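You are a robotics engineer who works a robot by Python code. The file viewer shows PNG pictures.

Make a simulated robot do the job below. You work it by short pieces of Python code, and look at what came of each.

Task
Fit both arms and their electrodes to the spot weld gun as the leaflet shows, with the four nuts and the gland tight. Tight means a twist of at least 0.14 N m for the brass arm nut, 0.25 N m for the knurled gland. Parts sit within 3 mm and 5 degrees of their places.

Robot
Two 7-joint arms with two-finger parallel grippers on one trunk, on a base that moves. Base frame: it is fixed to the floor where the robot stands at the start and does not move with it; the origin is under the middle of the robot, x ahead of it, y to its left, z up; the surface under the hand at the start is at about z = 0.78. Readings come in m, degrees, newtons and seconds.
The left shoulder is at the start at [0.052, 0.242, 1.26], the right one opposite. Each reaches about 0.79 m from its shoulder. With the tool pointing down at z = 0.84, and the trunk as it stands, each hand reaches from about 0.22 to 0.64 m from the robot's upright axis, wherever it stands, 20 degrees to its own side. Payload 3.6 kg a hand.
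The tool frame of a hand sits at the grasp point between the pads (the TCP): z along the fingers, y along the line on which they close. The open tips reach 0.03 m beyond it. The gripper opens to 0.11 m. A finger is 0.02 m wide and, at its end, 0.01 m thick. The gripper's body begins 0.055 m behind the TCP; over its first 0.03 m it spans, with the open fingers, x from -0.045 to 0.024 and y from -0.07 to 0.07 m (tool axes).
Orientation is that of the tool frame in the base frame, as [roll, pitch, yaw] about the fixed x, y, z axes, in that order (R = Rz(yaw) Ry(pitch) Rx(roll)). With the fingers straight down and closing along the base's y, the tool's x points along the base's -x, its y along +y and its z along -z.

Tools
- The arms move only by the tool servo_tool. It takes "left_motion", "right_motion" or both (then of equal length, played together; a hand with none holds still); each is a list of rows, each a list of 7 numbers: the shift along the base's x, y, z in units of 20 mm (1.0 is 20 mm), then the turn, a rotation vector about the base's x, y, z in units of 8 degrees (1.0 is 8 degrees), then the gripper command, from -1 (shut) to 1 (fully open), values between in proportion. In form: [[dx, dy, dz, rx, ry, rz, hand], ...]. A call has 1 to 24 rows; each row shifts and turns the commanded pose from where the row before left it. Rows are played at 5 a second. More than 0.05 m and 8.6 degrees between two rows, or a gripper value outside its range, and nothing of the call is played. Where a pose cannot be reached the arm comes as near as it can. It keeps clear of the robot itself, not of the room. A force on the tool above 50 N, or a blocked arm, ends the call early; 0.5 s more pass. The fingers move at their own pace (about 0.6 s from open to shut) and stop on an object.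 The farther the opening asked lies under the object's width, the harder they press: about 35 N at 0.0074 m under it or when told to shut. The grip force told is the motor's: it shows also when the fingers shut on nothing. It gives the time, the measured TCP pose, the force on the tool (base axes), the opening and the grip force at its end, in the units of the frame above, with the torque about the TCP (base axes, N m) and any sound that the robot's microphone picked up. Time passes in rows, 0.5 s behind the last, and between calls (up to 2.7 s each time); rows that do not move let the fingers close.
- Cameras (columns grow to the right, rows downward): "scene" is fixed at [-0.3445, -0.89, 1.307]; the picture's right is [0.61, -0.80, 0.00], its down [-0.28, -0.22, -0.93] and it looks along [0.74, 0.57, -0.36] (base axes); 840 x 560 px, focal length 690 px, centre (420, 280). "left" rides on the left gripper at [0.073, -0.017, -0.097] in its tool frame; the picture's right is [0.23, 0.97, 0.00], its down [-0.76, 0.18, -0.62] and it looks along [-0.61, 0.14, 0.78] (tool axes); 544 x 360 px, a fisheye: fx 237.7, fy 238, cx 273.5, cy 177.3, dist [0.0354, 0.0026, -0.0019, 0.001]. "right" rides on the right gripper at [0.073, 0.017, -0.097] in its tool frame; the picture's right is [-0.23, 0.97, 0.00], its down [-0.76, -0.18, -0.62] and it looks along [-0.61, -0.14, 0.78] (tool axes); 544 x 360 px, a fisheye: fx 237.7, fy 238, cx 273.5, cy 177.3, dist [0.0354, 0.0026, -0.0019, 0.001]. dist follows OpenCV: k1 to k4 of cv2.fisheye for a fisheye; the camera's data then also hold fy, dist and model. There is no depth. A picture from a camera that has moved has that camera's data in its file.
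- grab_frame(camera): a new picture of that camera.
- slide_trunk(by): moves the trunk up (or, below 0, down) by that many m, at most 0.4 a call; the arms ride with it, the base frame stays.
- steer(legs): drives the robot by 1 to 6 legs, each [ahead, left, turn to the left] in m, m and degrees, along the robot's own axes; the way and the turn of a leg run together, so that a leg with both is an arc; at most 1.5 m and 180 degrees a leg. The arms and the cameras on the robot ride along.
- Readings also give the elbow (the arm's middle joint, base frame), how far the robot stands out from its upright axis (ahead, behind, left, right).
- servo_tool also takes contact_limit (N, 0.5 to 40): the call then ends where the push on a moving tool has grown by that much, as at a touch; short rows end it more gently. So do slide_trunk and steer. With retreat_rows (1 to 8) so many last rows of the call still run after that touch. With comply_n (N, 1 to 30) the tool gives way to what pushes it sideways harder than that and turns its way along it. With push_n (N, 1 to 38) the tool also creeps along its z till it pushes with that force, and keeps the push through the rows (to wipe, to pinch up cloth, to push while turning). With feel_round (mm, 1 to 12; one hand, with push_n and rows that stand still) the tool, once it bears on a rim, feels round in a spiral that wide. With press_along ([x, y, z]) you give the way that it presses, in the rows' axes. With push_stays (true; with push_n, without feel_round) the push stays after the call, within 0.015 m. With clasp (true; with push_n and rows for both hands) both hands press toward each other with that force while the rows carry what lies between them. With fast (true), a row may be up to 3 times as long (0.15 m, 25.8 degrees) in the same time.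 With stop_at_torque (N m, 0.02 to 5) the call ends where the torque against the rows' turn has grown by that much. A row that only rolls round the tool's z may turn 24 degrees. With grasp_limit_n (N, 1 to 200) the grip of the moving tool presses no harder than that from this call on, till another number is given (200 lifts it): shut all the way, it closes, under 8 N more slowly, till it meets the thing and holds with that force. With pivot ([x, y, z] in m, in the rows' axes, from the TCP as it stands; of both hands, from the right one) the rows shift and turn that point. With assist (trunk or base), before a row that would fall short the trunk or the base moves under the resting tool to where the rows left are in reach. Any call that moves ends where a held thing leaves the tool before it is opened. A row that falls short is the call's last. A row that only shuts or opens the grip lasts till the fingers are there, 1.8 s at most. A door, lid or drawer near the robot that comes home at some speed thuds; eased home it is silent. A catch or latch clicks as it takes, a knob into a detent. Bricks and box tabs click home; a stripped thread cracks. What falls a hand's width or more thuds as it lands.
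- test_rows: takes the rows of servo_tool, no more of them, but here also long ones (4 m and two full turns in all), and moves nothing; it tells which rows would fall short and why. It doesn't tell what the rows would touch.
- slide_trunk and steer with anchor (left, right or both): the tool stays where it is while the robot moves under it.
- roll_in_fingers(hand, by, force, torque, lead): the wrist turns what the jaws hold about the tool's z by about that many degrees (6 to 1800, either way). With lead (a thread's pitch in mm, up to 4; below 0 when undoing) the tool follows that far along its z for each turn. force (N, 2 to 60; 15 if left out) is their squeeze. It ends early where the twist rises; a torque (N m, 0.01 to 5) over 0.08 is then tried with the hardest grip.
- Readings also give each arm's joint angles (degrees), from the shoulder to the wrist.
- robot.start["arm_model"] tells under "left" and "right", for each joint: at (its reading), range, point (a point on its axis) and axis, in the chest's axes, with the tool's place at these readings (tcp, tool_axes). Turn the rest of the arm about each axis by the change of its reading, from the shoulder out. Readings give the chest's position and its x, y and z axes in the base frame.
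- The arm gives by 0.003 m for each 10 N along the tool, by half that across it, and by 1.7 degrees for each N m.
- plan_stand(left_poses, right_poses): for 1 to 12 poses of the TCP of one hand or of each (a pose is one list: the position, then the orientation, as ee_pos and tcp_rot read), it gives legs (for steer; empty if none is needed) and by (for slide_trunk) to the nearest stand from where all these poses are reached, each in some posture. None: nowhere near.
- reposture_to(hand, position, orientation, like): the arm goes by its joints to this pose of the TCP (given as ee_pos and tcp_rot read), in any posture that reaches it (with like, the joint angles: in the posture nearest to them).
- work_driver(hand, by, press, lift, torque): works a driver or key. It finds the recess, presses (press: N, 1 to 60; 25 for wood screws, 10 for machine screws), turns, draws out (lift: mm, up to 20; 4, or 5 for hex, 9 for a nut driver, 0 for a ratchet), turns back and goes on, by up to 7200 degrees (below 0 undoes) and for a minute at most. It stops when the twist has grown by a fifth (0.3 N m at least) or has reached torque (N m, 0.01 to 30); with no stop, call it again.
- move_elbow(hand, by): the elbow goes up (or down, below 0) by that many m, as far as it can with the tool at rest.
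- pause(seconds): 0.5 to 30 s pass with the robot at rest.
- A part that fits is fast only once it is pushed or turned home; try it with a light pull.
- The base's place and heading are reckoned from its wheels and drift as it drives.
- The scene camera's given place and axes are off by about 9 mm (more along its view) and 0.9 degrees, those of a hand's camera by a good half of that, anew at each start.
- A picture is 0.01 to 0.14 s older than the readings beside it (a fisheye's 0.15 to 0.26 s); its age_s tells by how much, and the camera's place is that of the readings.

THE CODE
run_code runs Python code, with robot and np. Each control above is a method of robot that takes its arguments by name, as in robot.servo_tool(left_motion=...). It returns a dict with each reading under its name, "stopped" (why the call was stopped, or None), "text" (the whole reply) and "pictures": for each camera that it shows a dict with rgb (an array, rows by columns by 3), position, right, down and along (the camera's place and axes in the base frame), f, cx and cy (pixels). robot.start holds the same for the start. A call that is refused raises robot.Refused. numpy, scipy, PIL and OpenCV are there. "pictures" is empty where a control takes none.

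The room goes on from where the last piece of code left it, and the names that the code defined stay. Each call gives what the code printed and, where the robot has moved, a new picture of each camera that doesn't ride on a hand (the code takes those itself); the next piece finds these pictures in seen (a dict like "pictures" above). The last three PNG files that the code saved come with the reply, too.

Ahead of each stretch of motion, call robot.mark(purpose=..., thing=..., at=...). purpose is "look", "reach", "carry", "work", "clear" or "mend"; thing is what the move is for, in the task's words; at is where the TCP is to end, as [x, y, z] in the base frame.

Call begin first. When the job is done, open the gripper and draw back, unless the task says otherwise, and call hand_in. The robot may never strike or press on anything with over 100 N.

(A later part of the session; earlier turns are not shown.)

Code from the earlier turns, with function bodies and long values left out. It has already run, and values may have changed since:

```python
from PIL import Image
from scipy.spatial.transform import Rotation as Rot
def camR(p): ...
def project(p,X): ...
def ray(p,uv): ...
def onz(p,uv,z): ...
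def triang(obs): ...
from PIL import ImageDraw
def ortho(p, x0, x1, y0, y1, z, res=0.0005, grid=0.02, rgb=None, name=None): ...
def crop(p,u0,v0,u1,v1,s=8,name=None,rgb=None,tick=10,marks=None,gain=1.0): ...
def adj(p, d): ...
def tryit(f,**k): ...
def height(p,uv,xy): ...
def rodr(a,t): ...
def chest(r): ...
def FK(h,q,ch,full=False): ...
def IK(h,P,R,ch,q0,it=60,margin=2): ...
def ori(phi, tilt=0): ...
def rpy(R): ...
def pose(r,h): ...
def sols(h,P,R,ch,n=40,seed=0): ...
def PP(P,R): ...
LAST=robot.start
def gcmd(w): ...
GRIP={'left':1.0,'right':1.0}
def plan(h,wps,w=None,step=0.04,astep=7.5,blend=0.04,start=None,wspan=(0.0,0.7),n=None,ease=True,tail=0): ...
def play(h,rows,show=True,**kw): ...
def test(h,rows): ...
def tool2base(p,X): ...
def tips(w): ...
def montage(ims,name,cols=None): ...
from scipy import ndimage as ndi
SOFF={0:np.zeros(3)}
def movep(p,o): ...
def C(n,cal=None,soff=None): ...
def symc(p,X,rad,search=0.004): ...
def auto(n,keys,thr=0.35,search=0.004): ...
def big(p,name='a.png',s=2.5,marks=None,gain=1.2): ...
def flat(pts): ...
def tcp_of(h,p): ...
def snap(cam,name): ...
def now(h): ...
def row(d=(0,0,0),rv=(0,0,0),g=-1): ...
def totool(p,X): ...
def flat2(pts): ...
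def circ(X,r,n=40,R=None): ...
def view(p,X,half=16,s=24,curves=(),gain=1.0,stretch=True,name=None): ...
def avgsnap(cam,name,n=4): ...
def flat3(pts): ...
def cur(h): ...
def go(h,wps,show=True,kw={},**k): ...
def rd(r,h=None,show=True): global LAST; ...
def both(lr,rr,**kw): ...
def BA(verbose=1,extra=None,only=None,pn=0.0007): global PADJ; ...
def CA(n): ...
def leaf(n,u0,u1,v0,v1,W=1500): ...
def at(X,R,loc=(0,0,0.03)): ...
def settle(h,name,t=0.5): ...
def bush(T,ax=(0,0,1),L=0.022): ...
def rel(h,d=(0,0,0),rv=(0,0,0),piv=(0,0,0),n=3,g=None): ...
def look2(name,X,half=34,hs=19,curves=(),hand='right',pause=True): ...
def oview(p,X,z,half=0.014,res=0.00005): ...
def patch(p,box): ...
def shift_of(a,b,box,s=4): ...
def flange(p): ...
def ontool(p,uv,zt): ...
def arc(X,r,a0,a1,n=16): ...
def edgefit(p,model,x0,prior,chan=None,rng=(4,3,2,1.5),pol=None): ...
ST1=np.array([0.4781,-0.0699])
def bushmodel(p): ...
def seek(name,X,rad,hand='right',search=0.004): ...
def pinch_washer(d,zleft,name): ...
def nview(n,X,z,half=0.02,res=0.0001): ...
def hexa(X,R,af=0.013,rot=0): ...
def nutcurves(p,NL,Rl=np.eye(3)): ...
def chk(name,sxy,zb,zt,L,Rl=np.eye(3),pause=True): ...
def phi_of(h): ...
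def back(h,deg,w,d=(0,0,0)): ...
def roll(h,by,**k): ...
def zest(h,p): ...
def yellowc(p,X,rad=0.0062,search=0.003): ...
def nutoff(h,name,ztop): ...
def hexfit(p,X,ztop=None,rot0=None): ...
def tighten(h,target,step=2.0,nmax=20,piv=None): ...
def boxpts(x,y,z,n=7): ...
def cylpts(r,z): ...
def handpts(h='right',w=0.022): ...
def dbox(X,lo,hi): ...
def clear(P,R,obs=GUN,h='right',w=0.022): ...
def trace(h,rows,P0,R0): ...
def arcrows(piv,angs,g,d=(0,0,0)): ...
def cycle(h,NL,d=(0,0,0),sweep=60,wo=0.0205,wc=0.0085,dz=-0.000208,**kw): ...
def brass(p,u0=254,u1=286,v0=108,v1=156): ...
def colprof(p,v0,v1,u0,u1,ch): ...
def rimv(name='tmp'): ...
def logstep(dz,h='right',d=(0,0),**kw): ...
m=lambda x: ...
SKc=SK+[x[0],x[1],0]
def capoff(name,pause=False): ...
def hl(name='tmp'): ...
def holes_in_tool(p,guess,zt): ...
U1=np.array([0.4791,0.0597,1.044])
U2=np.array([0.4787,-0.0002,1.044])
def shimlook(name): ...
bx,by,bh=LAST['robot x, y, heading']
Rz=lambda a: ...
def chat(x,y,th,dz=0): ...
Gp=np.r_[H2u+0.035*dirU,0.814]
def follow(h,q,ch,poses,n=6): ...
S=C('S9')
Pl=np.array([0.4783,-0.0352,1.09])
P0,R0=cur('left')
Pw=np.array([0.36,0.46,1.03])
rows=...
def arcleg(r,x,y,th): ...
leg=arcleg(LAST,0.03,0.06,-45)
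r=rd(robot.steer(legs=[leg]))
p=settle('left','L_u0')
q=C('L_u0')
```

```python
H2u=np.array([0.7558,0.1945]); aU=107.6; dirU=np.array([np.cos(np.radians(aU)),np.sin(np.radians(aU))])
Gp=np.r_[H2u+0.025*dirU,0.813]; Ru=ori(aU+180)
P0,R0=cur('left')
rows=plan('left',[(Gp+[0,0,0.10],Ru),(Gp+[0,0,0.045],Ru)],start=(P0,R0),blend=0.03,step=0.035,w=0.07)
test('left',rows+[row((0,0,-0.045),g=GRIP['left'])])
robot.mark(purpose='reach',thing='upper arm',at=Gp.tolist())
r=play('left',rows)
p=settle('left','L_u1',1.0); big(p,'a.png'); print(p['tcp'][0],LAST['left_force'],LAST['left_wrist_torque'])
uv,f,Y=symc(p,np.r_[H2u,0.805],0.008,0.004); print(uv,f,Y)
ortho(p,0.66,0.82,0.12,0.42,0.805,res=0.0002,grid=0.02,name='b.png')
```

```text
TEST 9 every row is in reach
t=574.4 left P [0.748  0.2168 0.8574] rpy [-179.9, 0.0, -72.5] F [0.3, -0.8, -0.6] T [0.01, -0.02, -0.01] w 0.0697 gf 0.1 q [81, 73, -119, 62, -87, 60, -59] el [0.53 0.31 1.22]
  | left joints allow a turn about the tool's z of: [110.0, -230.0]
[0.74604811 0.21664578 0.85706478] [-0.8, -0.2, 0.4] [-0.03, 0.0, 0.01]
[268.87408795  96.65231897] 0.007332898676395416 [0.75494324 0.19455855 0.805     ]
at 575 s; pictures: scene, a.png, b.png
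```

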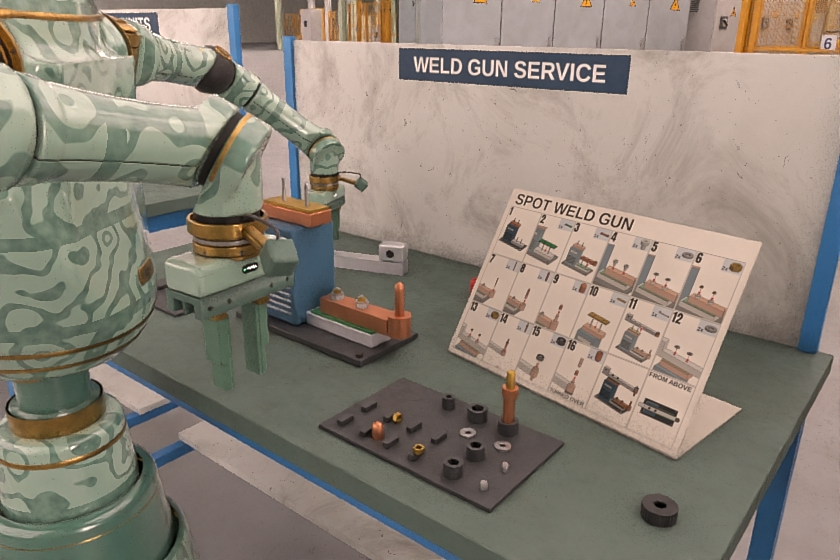

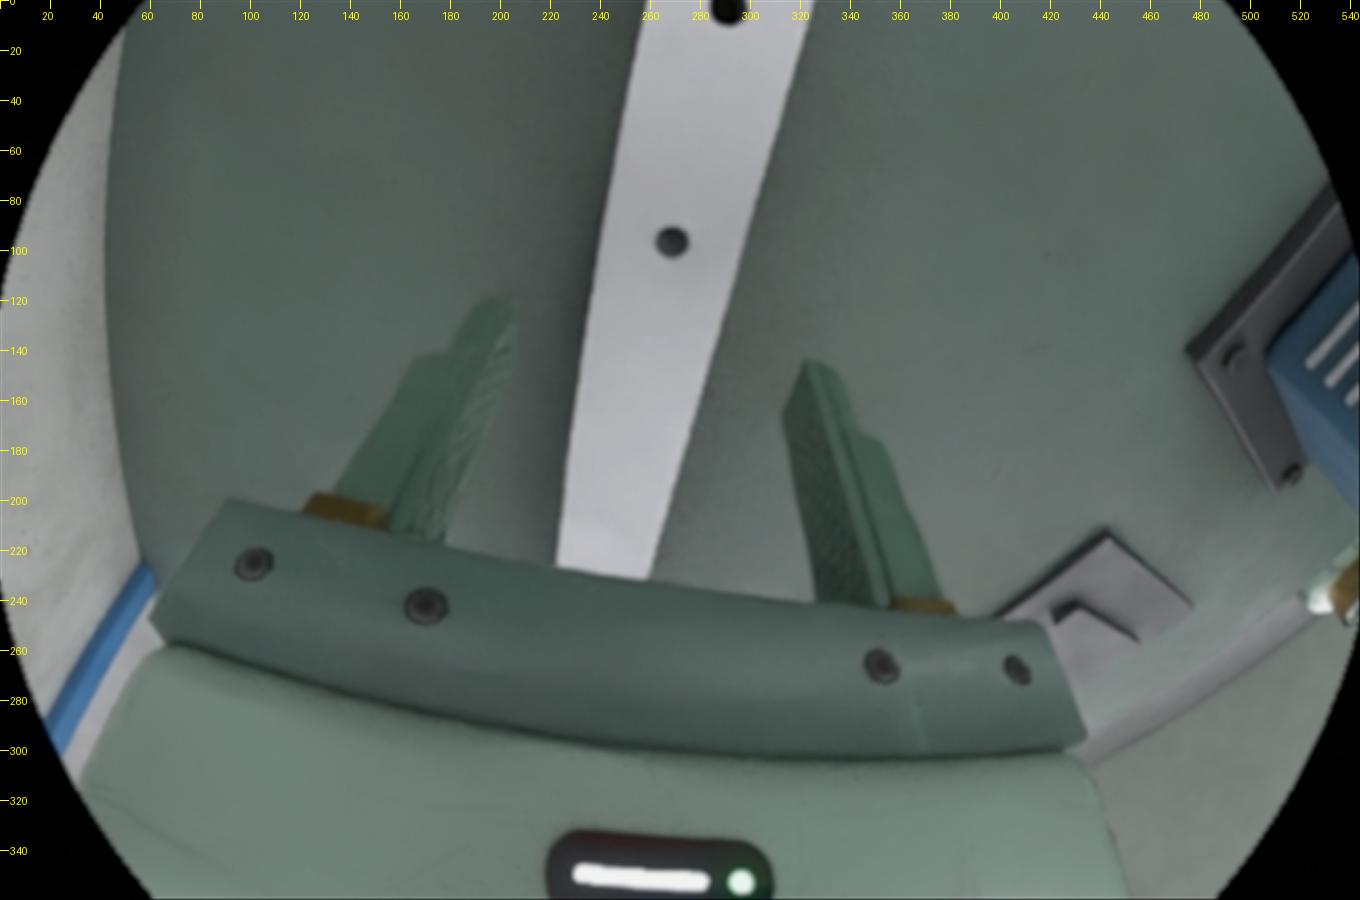

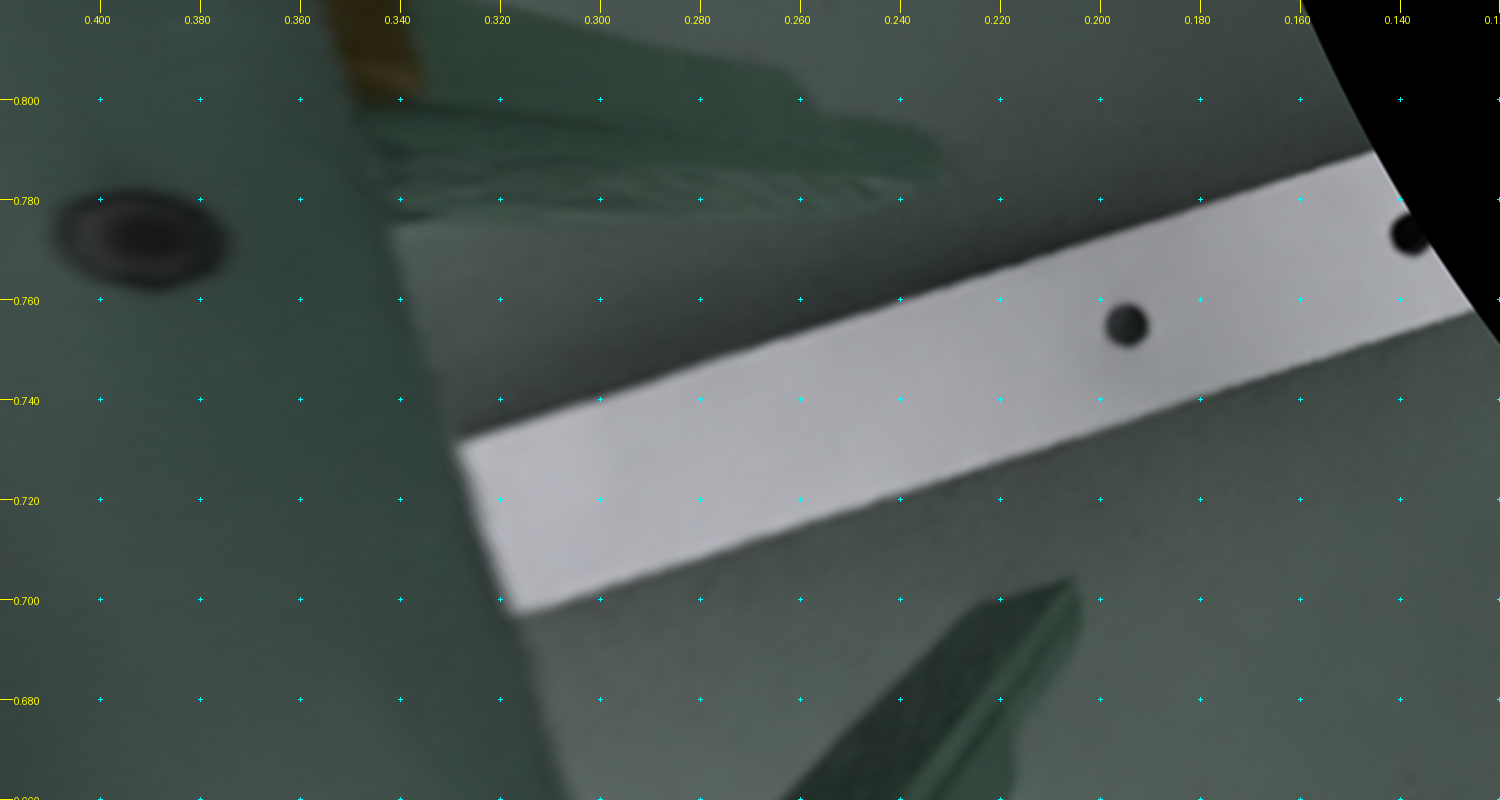

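```python
P0,R0=cur('left'); d=Y[:2]+0.025*dirU-p['tcp'][0][:2]
Pg=np.r_[P0[:2]+d,0.8135]
rows=plan('left',[(Pg,Ru)],start=(P0,R0),step=0.012,w=0.05)
r=play('left',rows,contact_limit=8)
if not r['stopped']:
    r=play('left',[row(g=-1)]*3)
    avgsnap('left','L_u2'); p=C('L_u2')
    robot.mark(purpose='carry',thing='upper arm',at=[0.478,-0.025,1.04])
    r=play('left',[row((0,0,0.003))]*4+[row()]*4)
    avgsnap('left','L_u3'); q=C('L_u3'); montage([big(p,None,s=1.7),big(q,None,s=1.7)],'a.png')
    F=np.array(r['left_force']);T=np.array(r['left_wrist_torque']); print('CoM offset',np.cross(F,T)/(F@F), 's',np.cross(F,T)[:2]@dirU/(F@F))
```

```text
t=577.6 left P [0.7511 0.2211 0.8129] rpy [180.0, 0.1, -72.4] F [0.2, -0.4, 0.5] T [-0.01, -0.02, 0.01] w 0.0504 gf 0.0 q [72, 66, -120, 51, -75, 54, -64] el [0.54 0.28 1.19]
  | left joints allow a turn about the tool's z of: [110.0, -240.0]
t=578.8 left P [0.75   0.2213 0.8143] rpy [180.0, 0.1, -72.4] F [-1.5, 1.0, 2.1] T [-0.27, 0.14, -0.08] w 0.0358 gf 35.2 q [72, 66, -120, 51, -75, 54, -64] el [0.54 0.28 1.19]
  | left joints allow a turn about the tool's z of: [110.0, -240.0]
t=580.9 left P [0.7499 0.2217 0.8253] rpy [179.9, 0.2, -72.5] F [0.8, -0.3, -14.8] T [0.37, 0.13, 0.02] w 0.0358 gf 34.9 q [76, 69, -120, 54, -78, 55, -62] el [0.54 0.29 1.2 ]
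  | left joints allow a turn about the tool's z of: [110.0, -240.0]
CoM offset [ 0.00872731 -0.02498976  0.0009783 ] s -0.026458882458835226
at 581 s; pictures: scene, a.png
```

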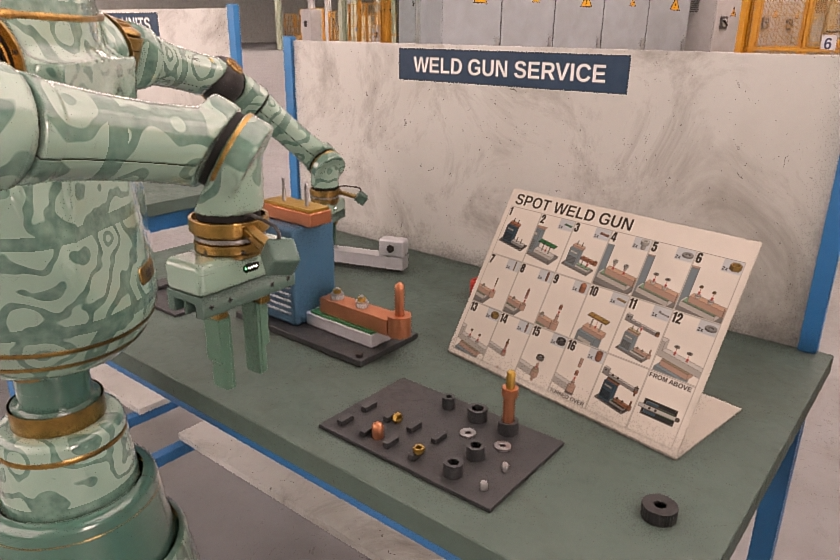

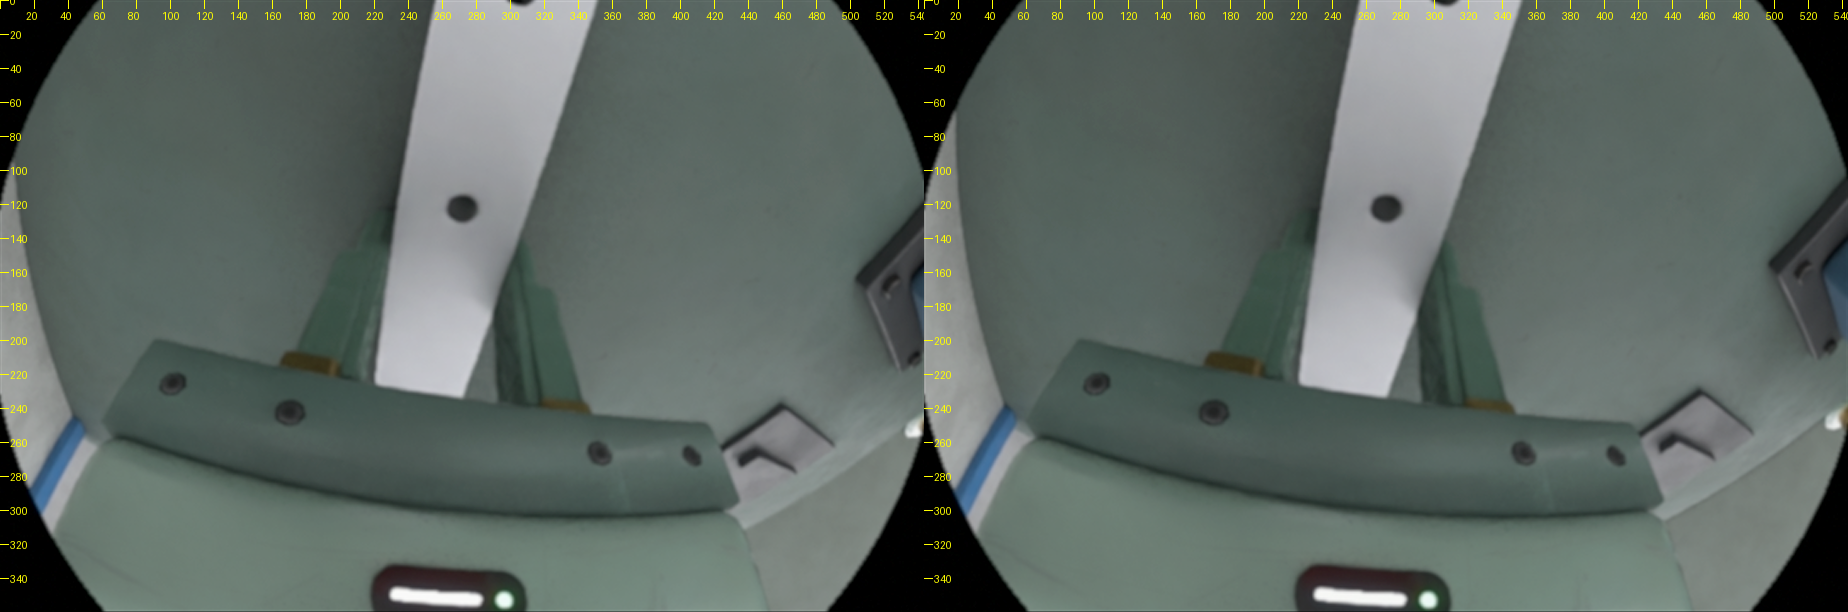

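```python
def barmodel(x):
    # x: hole2 (tool x,y,z), yaw, pitch, half width
    R=Rot.from_euler('zy',[x[3],x[4]]).as_matrix(); o=np.array(x[:3])
    s=np.linspace(-0.06,0.045,40)
    e1=np.stack([s[14:],0*s[14:]+x[5],0*s[14:]],1); e2=np.stack([s[14:],0*s[14:]-x[5],0*s[14:]],1)
    e3=np.stack([s[:9]-0.0,0*s[:9]+x[5],0*s[:9]],1); e4=np.stack([s[:9],0*s[:9]-x[5],0*s[:9]],1)
    return [c@R.T+o for c in (e1,e2,e3,e4,circ([0,0,0],0.0044))]
def barfit(name):
    p=C(name); m=lambda x:[tool2base(p,c) for c in barmodel(x)]
    x,e=edgefit(p,m,[0.026,0,0.008,0,0,0.018],[0.004,0.002,0.004,0.02,0.03,0.00003]); print(name,x[:3].round(4),np.degrees(x[3:5]).round(2),x[5].round(4),e); return x
for n in('L_u2','L_u3'): barfit(n)
r=rd(robot.pause(seconds=2),'left'); avgsnap('left','L_u4'); xb=barfit('L_u4')
avgsnap('scene','S11'); montage([view(C(n),np.array([0.79,0.06,0.82]),half=30,s=14) for n in('S10','S11')],'a.png')
```

```text
L_u2 [ 0.0269 -0.0002  0.007 ] [-0.04  0.3 ] 0.018 0.27
L_u3 [ 0.0269 -0.0001  0.0071] [0.04 0.19] 0.018 0.26
t=582.9 left P [0.75   0.2217 0.8251] rpy [179.9, 0.2, -72.6] F [0.2, -0.1, -15.6] T [0.35, 0.15, 0.01] w 0.0358 gf 35.0 q [76, 68, -120, 54, -78, 55, -62] el [0.54 0.29 1.2 ]
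L_u4 [ 0.0269 -0.0002  0.0071] [0.04 0.18] 0.018 0.25
at 583 s; pictures: scene, a.png
```

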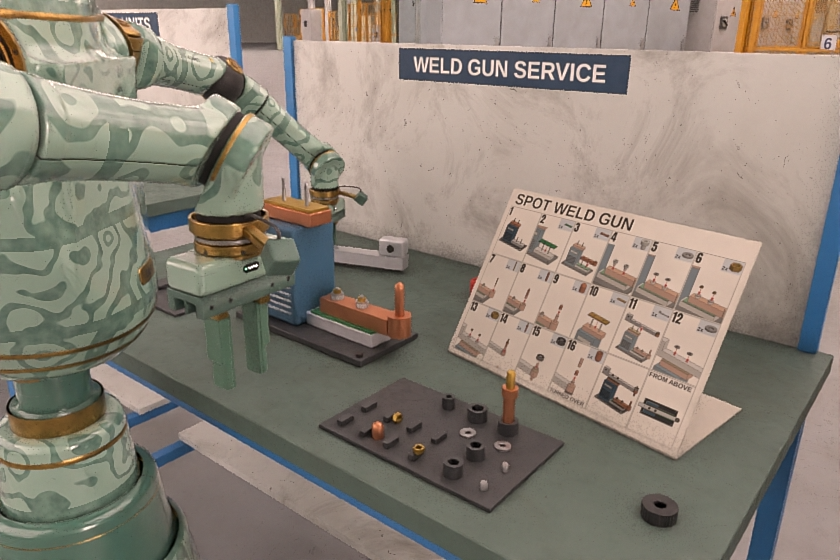

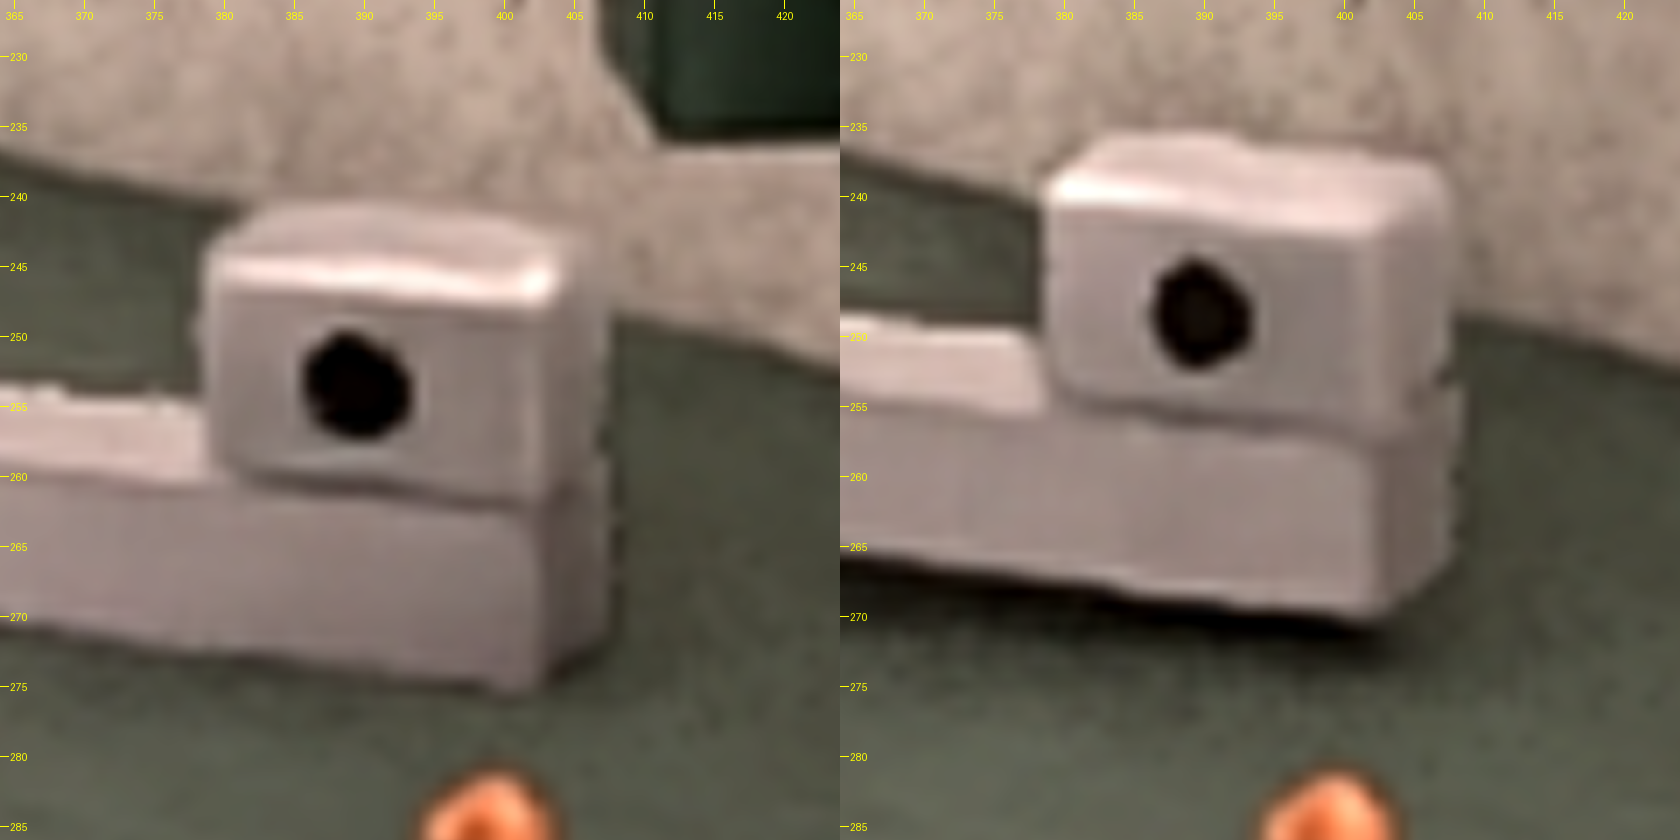

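```python
robot.mark(purpose='mend',thing='upper arm',at=np.r_[Gp[:2]-0.024*dirU,0.8135].tolist())
r=play('left',[row((0,0,-0.003))]*3+[row((0,0,-0.0015))]*2+[row()]*2)
sh=-0.024*np.r_[dirU,0]
g=gcmd(0.046)
r=play('left',[row(g=g)]*2+[row(sh*k,g=g) for k in (0.25,0.5,0.25)]+[row(g=g)]+[row(g=-1)]*3)
robot.mark(purpose='carry',thing='upper arm',at=[0.478,0.0,1.04])
r=play('left',[row((0,0,0.004))]*4+[row()]*3)
avgsnap('left','L_u5'); q=C('L_u5'); big(q,'a.png')
F=np.array(r['left_force']);T=np.array(r['left_wrist_torque']); print('s',np.cross(F,T)[:2]@dirU/(F@F))
```

```text
t=584.4 left P [0.7495 0.2216 0.8138] rpy [179.9, 0.1, -72.5] F [0.4, -0.1, -14.8] T [0.17, 0.07, 0.03] w 0.0358 gf 34.9 q [73, 67, -119, 52, -76, 54, -64] el [0.54 0.29 1.19]
  | left joints allow a turn about the tool's z of: [110.0, -240.0]
t=587.0 left P [0.7574 0.1985 0.8148] rpy [179.9, 0.1, -72.6] F [-0.5, 0.2, -0.2] T [0.38, -0.06, 0.09] w 0.0357 gf 35.0 q [73, 63, -119, 48, -76, 56, -64] el [0.54 0.26 1.19]
  | left joints allow a turn about the tool's z of: [110.0, -240.0]
t=588.7 left P [0.7584 0.1974 0.8295] rpy [179.8, 0.2, -72.6] F [0.0, -0.2, -15.4] T [0.03, 0.01, -0.03] w 0.0357 gf 35.2 q [77, 66, -120, 53, -79, 58, -62] el [0.54 0.27 1.2 ]
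  | left joints allow a turn about the tool's z of: [110.0, -240.0]
s -0.0020605112607100023
at 589 s; pictures: scene, a.png
```

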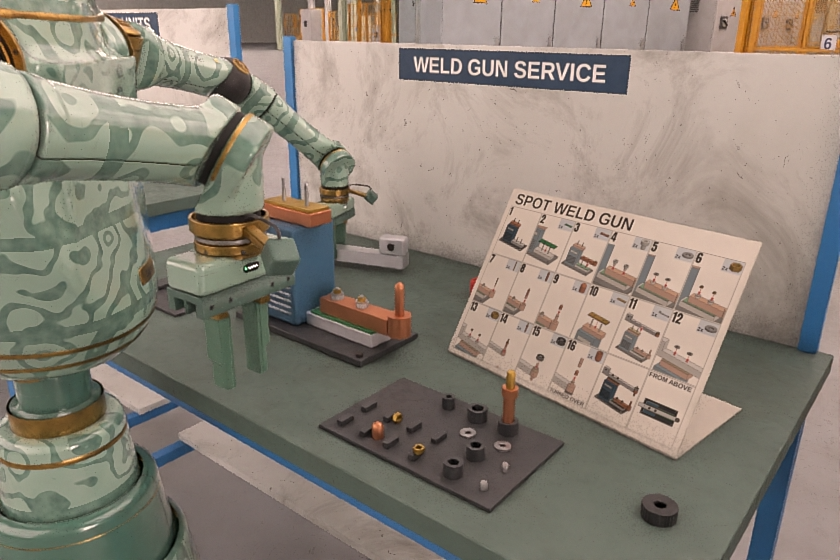

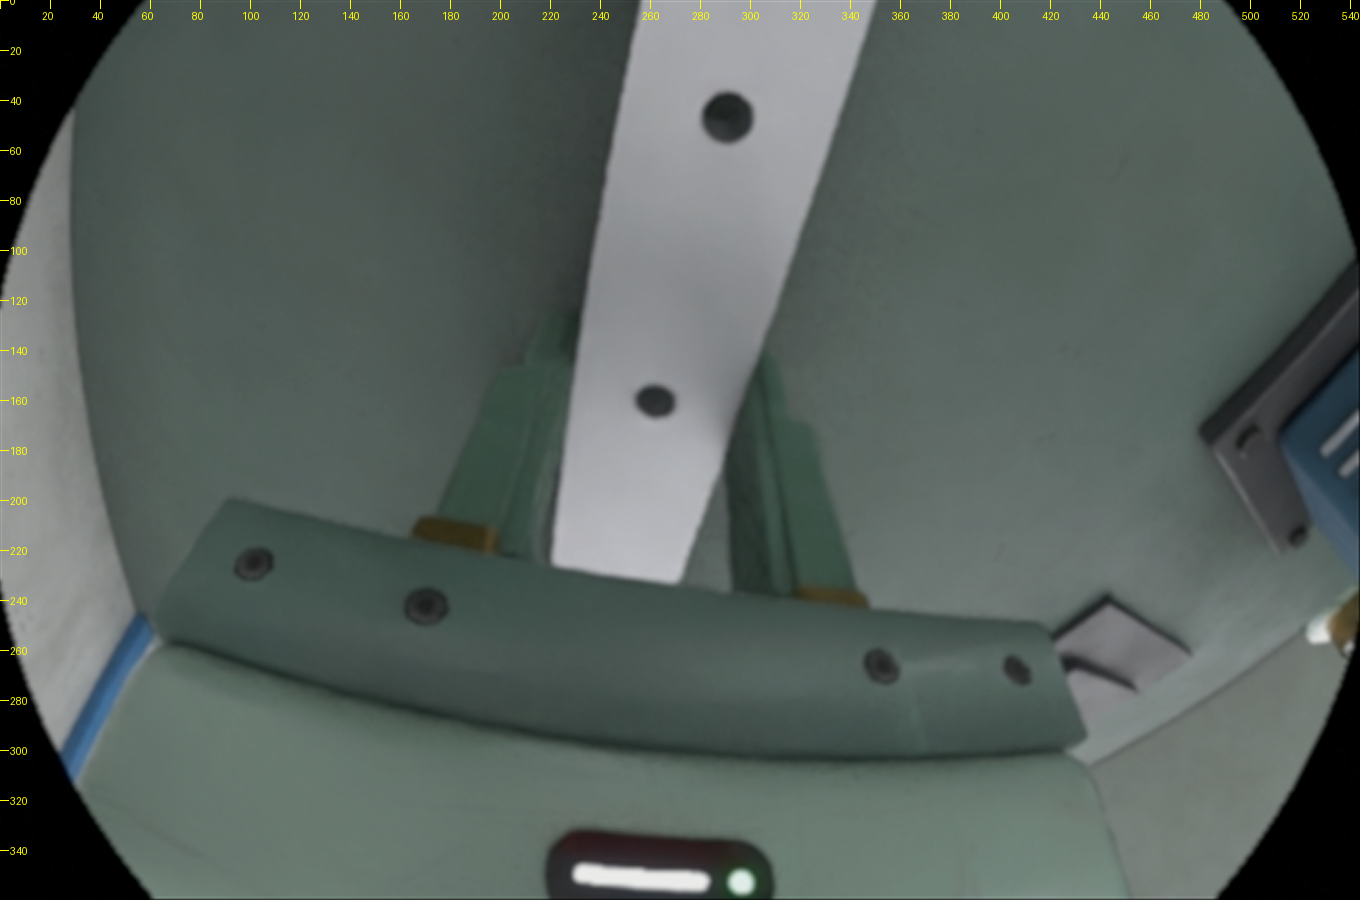

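```python
def barmodel(x):
    R=Rot.from_euler('zy',[x[3],x[4]]).as_matrix(); o=np.array(x[:3])
    s=np.r_[np.linspace(0.018,0.075,24)]; s2=np.linspace(-0.04,-0.022,8)
    es=[np.stack([a,0*a+k*x[5],0*a],1) for a in(s,s2) for k in(1,-1)]
    return [c@R.T+o for c in es+[circ([0,0,0],0.0044),circ([0.06,0,0],0.0044)]]
def barfit(name):
    p=C(name); m=lambda x:[tool2base(p,c) for c in barmodel(x)]
    x,e=edgefit(p,m,[0.002,0,0.008,0,0,0.018],[0.004,0.002,0.004,0.02,0.03,0.0005]); print(name,x[:3].round(4),np.degrees(x[3:5]).round(2),x[5].round(4),e); return x
xb=barfit('L_u5')
def torso_clear(pts,st):
    # distance of upper arm/forearm samples from the trunk's axis
    A=np.array([pts[3]+(pts[5]-pts[3])*t for t in np.linspace(0,1,6)]); return np.linalg.norm(A[:,:2]-np.array(st[:2]),axis=1).min()
tests_=[('u1',[0.479,0.06,1.066],(180,270,360)),('u2',[0.479,0.0,1.066],(180,360)),('gl',[0.354,-0.7075,0.813],(180,240,300)),('sock',[0.476,-0.214,1.16],(300,)),('nutC',[0.262,-0.429,0.82],(194,254,314)),('wC',[0.35,-0.4996,0.815],(360,))]
for st in [(0.03,-0.02,0),(0.03,-0.05,0),(0.03,-0.08,0),(0.03,-0.08,8),(0.03,-0.11,10)]:
    ch=chat(*st); print(st)
    for nm,P,phs in tests_:
        o=[]
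        for ph in phs:
            s=sols('right',P,ori(ph),ch,n=14); s=[x for x in s if x[0][2]<0 and x[0][4]>0]
            if not s: o.append(None); continue
            q=max(s,key=lambda x:x[0][1])[0]; o.append((len(s),int(q[1]),int(q[3]),int(q[6]),round(float(torso_clear(FK('right',q,ch,True)[2],st)),2)))
        print('   ',nm,o)
```

```text
L_u5 [ 0.0028 -0.0001  0.0097] [0.09 0.17] 0.0182 0.23
(0.03, -0.02, 0)
    u1 [(3, -12, 74, 139, 0.36), (4, -12, 74, 85, 0.36), (4, -4, 74, -61, 0.4)]
    u2 [None, (1, 7, 86, -62, 0.42)]
    gl [(1, 63, 41, -12, 0.53), None, None]
    sock [(1, 41, 105, -2, 0.48)]
    nutC [(1, 84, 119, 50, 0.47), (1, 84, 119, -7, 0.47), (1, 83, 120, -66, 0.47)]
    wC [(2, 78, 97, -139, 0.55)]
(0.03, -0.05, 0)
    u1 [(3, -19, 67, 135, 0.33), (4, -19, 67, 83, 0.34), (4, -10, 67, -61, 0.38)]
    u2 [(3, -5, 80, 140, 0.38), (4, 1, 80, -61, 0.41)]
    gl [(1, 70, 54, -4, 0.54), None, None]
    sock [None]
    nutC [(1, 81, 123, 57, 0.44), (1, 81, 123, 0, 0.44), (1, 78, 123, -56, 0.44)]
    wC [(2, 76, 101, -131, 0.54)]
(0.03, -0.08, 0)
    u1 [(3, -21, 58, 121, 0.34), (3, -21, 58, 31, 0.34), (2, -17, 58, -63, 0.36)]
    u2 [(3, -12, 74, 139, 0.36), (4, -4, 74, -61, 0.4)]
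    gl [(1, 74, 64, 2, 0.55), (1, 72, 64, -56, 0.54), None]
    sock [None]
    nutC [(1, 77, 125, 64, 0.42), (1, 77, 125, 8, 0.42), (1, 72, 125, -45, 0.42)]
    wC [(2, 73, 105, -125, 0.52)]
(0.03, -0.08, 8)
    u1 [(3, -13, 70, 143, 0.36), (4, -13, 70, 89, 0.36), (5, -5, 70, -53, 0.4)]
    u2 [None, (1, 6, 85, -52, 0.42)]
    gl [None, None, None]
    sock [(1, 40, 111, 23, 0.47)]
    nutC [(1, 85, 128, 71, 0.42), (1, 85, 128, 13, 0.42), (1, 84, 128, -44, 0.42)]
    wC [(2, 85, 109, -122, 0.53)]
(0.03, -0.11, 10)
    u1 [(3, -17, 65, 140, 0.34), (4, -17, 65, 88, 0.34), (5, -9, 65, -52, 0.38)]
    u2 [None, (3, 3, 81, -49, 0.42)]
    gl [None, None, None]
    sock [None]
    nutC [(1, 82, 131, 79, 0.39), (1, 82, 131, 22, 0.39), (1, 80, 131, -32, 0.39)]
    wC [(2, 84, 113, -113, 0.5)]
at 589 s; pictures: none, as the robot has not moved
```

```python
BL=xb[:3].copy()   # hole 2, top face, in tool
# gun in this stand's frame, from the bar's holes seen from both stands
a1=np.array([0.7690,0.1472]);a2=np.array([0.7494,0.2032]); b1=np.array([0.7739,0.1373]); b2=np.array([0.7558,0.1945])
pL=C('L_u0')
for nm,X,uv in (('u1 base',np.r_[U1[:2],1.006],None),('ST1',np.r_[ST1,0.8665],None)): print(nm,project(pL,X).round(1))
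crop(pL,470,10,544,200,s=7,name='a.png',tick=10,marks=project(pL,np.array([np.r_[U1[:2],1.006],np.r_[ST1,0.8665]])))
P0,R0=cur('left')
Rq=ori(89.4-1.5); Pq=np.array([0.480,-0.013,1.092])
wps=[(np.array([0.745,0.193,0.97]),R0),(np.array([0.68,0.16,1.10]),ori(320)),(np.array([0.58,0.075,1.118]),ori(25)),(Pq+[0.005,0.005,0.022],Rq),(Pq,Rq)]
rows=plan('left',wps,start=(P0,R0),blend=0.05,step=0.03,astep=7)
barpts=np.concatenate([boxpts((-0.235,0.165),(-0.02,0.02),(0.0,0.037),9),boxpts((0.11,0.165),(-0.02,0.02),(-0.035,0.01),3)])
G2=[((0.42,-0.04,0.78),(0.535,0.115,1.007)),((0.465,-0.02,0.99),(0.49,0.07,1.047)),((0.45,-0.245,0.78),(0.50,-0.03,0.912))]
tr=trace('left',rows,P0,R0)
print(len(rows),[round(float(min(dbox(P+barpts@R.T,*b).min() for b in G2)),3) for P,R in tr])
print('torso',min(np.linalg.norm((P+barpts@R.T)[:,:2]-[0.033,0.06],axis=1).min() for P,R in tr),'max x',max((P+barpts@R.T)[:,0].max() for P,R in tr))
test('left',rows+[row((0,0,-0.025))]*2)
ch=chest(LAST); q=np.array(LAST['left_joint angles'])
for P,R in tr[1:]: q,e=IK('left',P,R,ch,q)
print(q.round(),e)
```

```text
u1 base [530.9 159. ]
ST1 [506.9  30. ]
31 [0.216, 0.215, 0.214, 0.211, 0.208, 0.204, 0.196, 0.183, 0.165, 0.147, 0.124, 0.105, 0.09, 0.078, 0.069, 0.058, 0.037, 0.028, 0.03, 0.031, 0.032, 0.032, 0.033, 0.033, 0.032, 0.032, 0.031, 0.031, 0.029, 0.028, 0.018, 0.008]
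torso 0.3293792528706824 max x 0.8259742947422924
TEST 17 every row is in reach
[ 110.   66. -103.  130. -118.  105.  165.] 5.389378904921282e-07
at 589 s; pictures: scene, a.png
```

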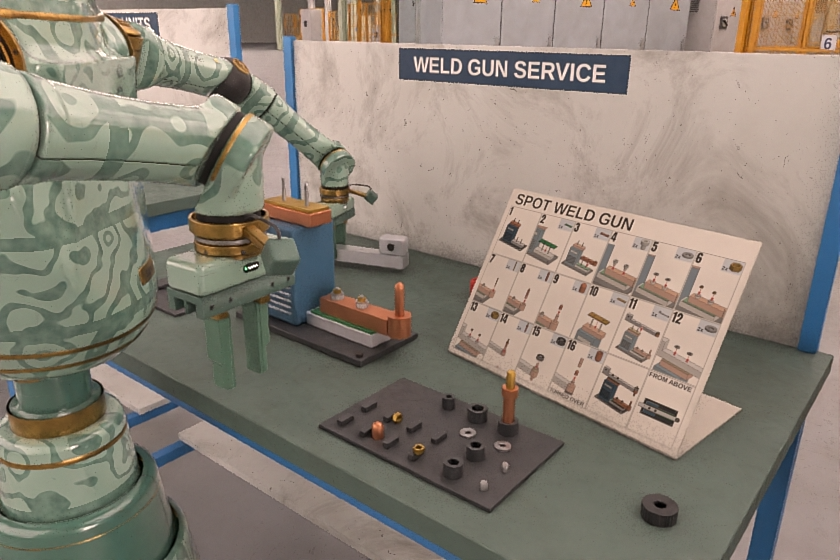

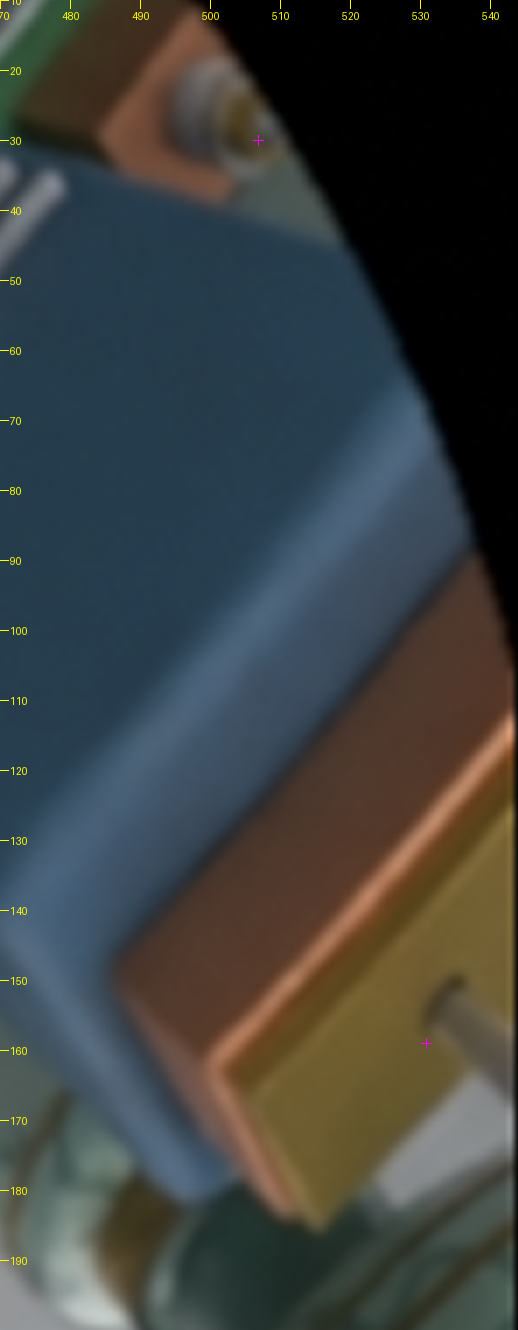

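```python
e1=onz(pL,np.array([534.0,153.5]),1.006); e2=onz(pL,np.array([506.3,26.5]),0.8665); print(e1-np.r_[U1[:2],1.006],e2-np.r_[ST1,0.8665])
off=(e1-np.r_[U1[:2],1.006])*[1,1,0]
Pq=at(np.r_[U2[:2],1.046+0.026+0.011]+off,Rq,BL); print(Pq)
wps=[(np.array([0.745,0.193,0.97]),R0),(np.array([0.68,0.16,1.10]),ori(320)),(np.array([0.58,0.075,1.118]),ori(25)),(Pq+[0.005,0.005,0.022],Rq),(Pq,Rq)]
rows=plan('left',wps,start=(P0,R0),blend=0.05,step=0.03,astep=7)
robot.mark(purpose='carry',thing='upper arm',at=(Pq-[0,0,0.051]).tolist())
r=play('left',rows)
p=settle('left','L_u6',1.0); big(p,'a.png'); print(p['tcp'][0],rpy(p['tcp'][1]),LAST['left_force'],LAST['left_wrist_torque']); xb=barfit('L_u6')
avgsnap('scene','S8'); view(C('S8'),(U1+U2)/2,half=60,s=11,name='b.png')
```

```text
[ 0.00292989 -0.00544785  0.        ] [ 0.00454667 -0.00216018  0.        ]
[ 0.48162763 -0.00842187  1.09266898]
t=595.7 left P [ 0.4841 -0.0075  1.0913] rpy [-179.8, -0.1, 87.9] F [-1.5, 0.6, -15.3] T [-0.01, -0.01, 0.02] w 0.0357 gf 35.3 q [107, 68, -99, 130, -120, 108, 162] el [0.55 0.28 1.28]
  | left joints allow a turn about the tool's z of: [340.0, -10.0]
[ 0.48434843 -0.00705939  1.09107694] [-179.80392788   -0.1287157    87.87733193] [-0.1, 0.3, -14.8] [-0.07, 0.01, -0.01]
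L_u6 [ 0.0028 -0.0001  0.0098] [0.22 0.5 ] 0.0181 0.24
at 597 s; pictures: scene, a.png, b.png
```

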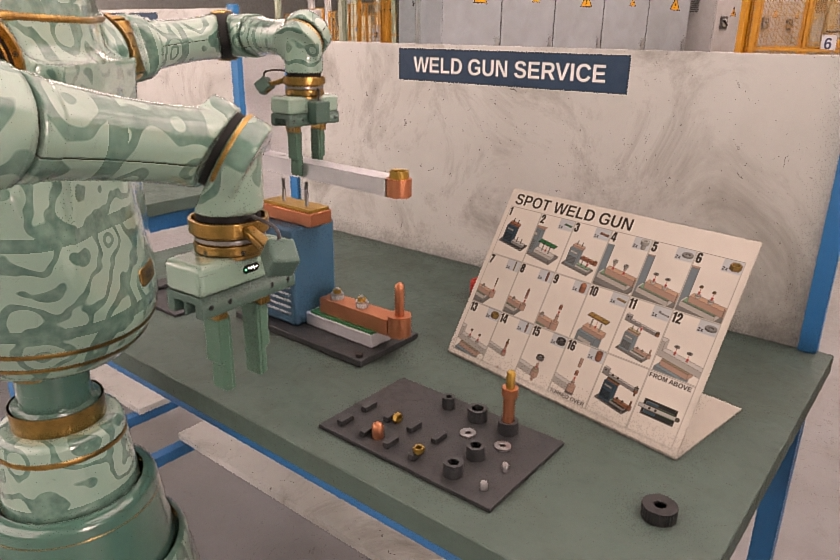

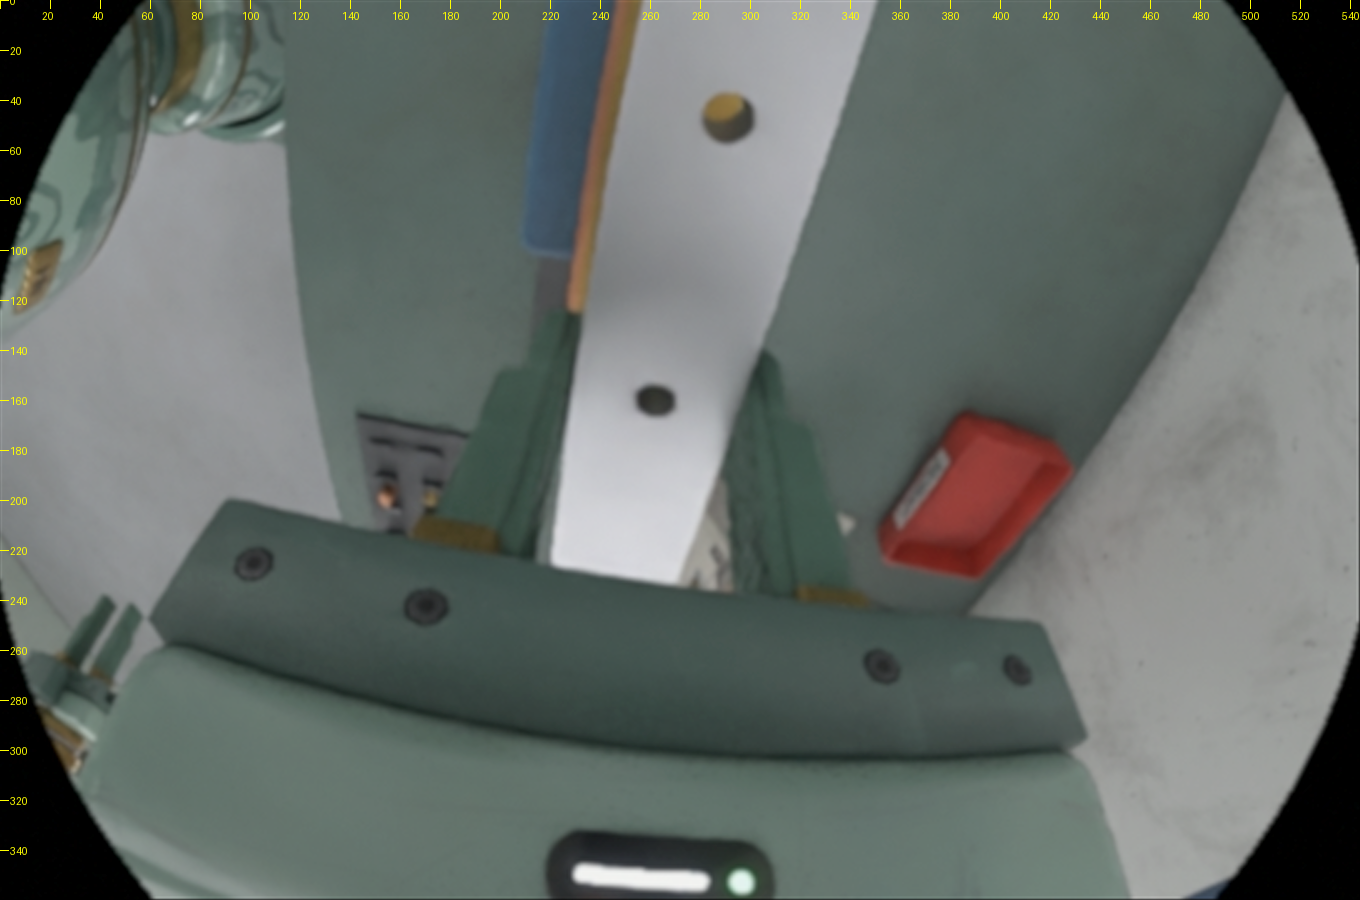

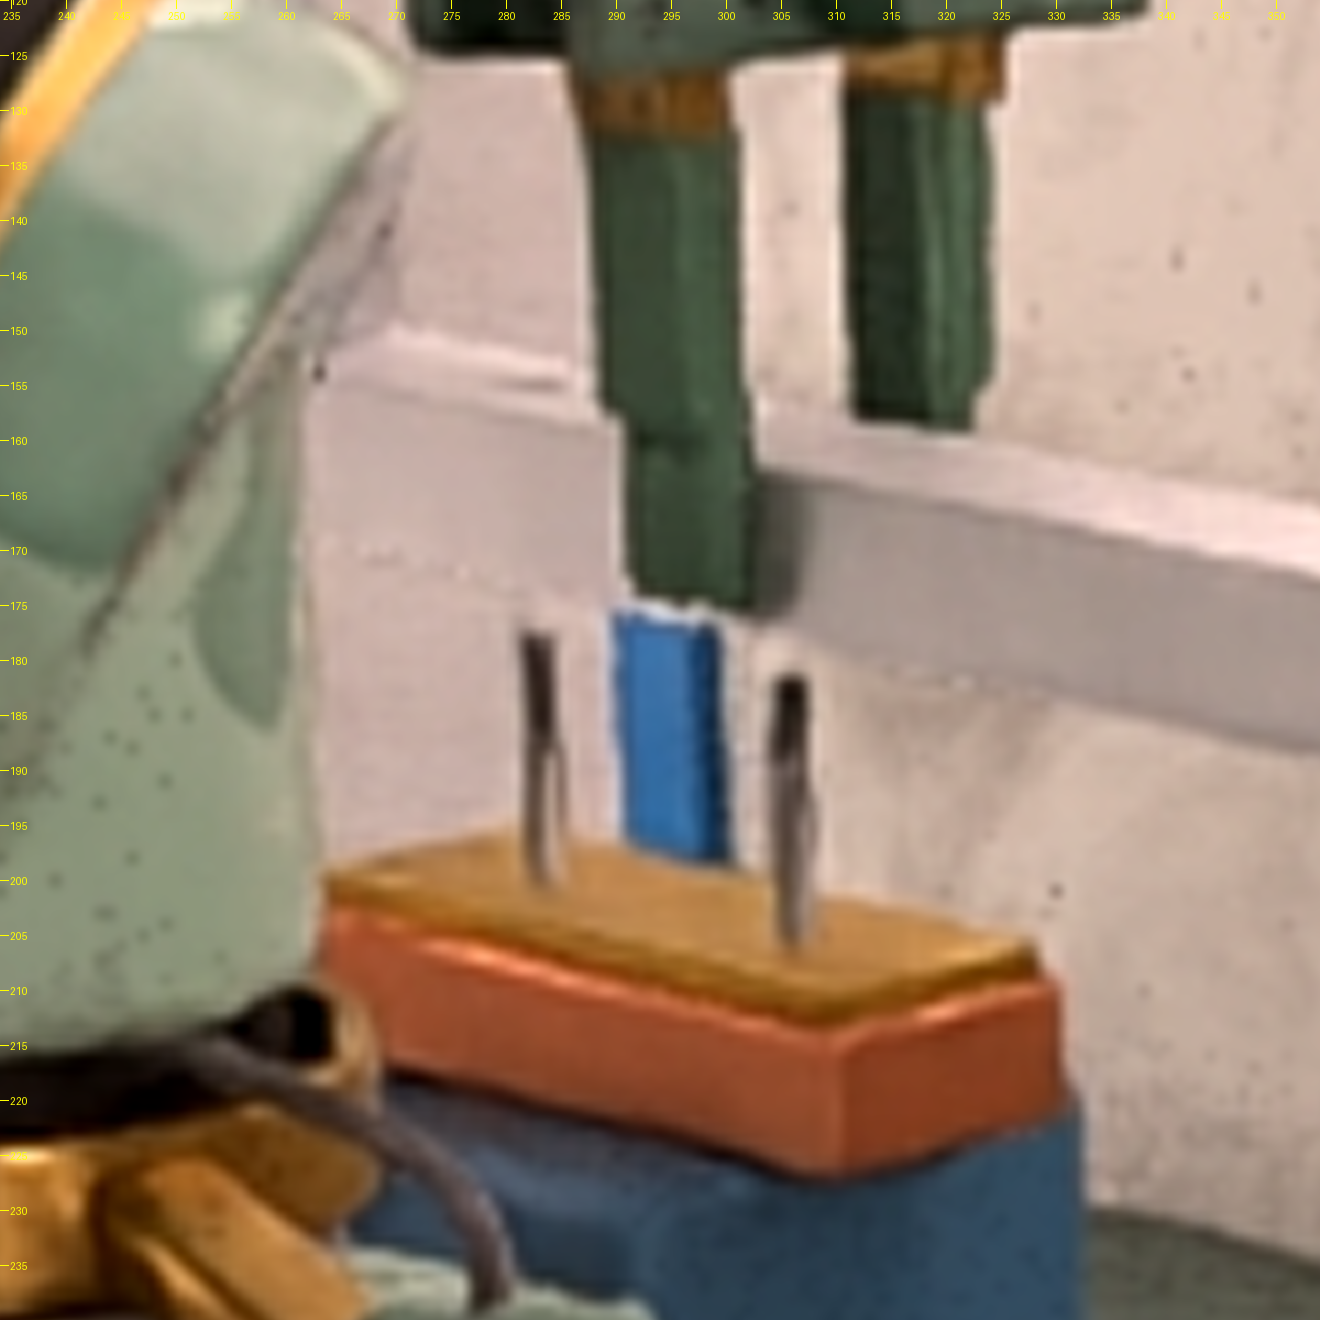

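```python
def shimedge(name):
    p=C(name); zs=1.006+(p['tcp'][0][2]-LAST['left_ee_pos'][2])/2
    xb=barfit(name); Rb=Rot.from_euler('zy',[xb[3],xb[4]]).as_matrix()
    Hb=[tool2base(p,xb[:3]+Rb@np.array([s,0,0.026])) for s in (0,0.06)]
    e=(Hb[1]-Hb[0])*[1,1,0]; e/=np.linalg.norm(e); n=np.array([e[1],-e[0],0])   # n: toward +x
    a=p['rgb'].astype(float); out=[]
    for s in np.linspace(-0.005,0.085,10):
        t=np.arange(-0.034,-0.018,0.0001); prof=0
        for ds in (-0.003,0,0.003):
            X=np.r_[Hb[0][:2],zs]+(s+ds)*e+t[:,None]*n; uv=project(p,X)
            prof=prof+np.stack([ndi.map_coordinates(a[...,c],uv.T[::-1],order=1) for c in range(3)],1)/3
        out.append(prof)
    return p,Hb,e,n,t,np.array(out),xb
p,Hb,e,n,t,pr,xb=shimedge('L_u6')
im=Image.fromarray(np.clip(pr*1.3,0,255).astype(np.uint8)).resize((1280,400),Image.NEAREST); d_=ImageDraw.Draw(im)
for k in range(-34,-17): d_.text(((k+34)*80,0),str(k),fill=(0,255,255)); d_.line([((k+34)*80,0),((k+34)*80,400)],fill=(0,255,255))
im.save('a.png')
for k in range(10):
    rb=pr[k,:,0]-pr[k,:,2]; g=np.gradient(ndi.gaussian_filter1d(rb,4)); rg=np.gradient(ndi.gaussian_filter1d(pr[k,:,0]-pr[k,:,1],5))
    print(k,'blue/copper %.1f'%(1000*t[np.argmax(g)]),'copper/shim %.1f'%(1000*t[60+np.argmin(rg[60:130])]))
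print(np.round(Hb,4))
S=C('S8')
montage([view(p,Hb[1]+[0,0,0.026],half=16,s=22,curves=[circ(Hb[1],0.0044),circ(Hb[1]-[0,0,0.009],0.003)]),crop(S,375,160,425,210,s=14,tick=5)],'b.png')
print('socket axis in scene',[project(S,[SKc[0],SKc[1],z]).round(1) for z in (0.852,1.07)], [project(S,np.r_[u[:2],z]).round(1) for u in (U1,U2) for z in (1.006,1.046,1.081)])
```

```text
L_u6 [ 0.0028 -0.0001  0.0098] [0.22 0.5 ] 0.0181 0.24
0 blue/copper -30.2 copper/shim -24.7
1 blue/copper -30.4 copper/shim -25.3
2 blue/copper -30.6 copper/shim -26.1
3 blue/copper -30.6 copper/shim -26.6
4 blue/copper -30.9 copper/shim -26.9
5 blue/copper -30.8 copper/shim -27.0
6 blue/copper -31.1 copper/shim -24.3
7 blue/copper -31.1 copper/shim -24.1
8 blue/copper -31.0 copper/shim -24.1
9 blue/copper -34.0 copper/shim -28.0
[[ 0.4842 -0.0039  1.0553]
 [ 0.4867  0.056   1.0559]]
socket axis in scene [array([398.8, 315.2]), array([399.4, 185.8])] [array([284.3, 198.8]), array([283.1, 177. ]), array([282.1, 157.5]), array([306.8, 204. ]), array([305.9, 181.6]), array([305. , 161.7])]
at 597 s; pictures: a.png, b.png
```

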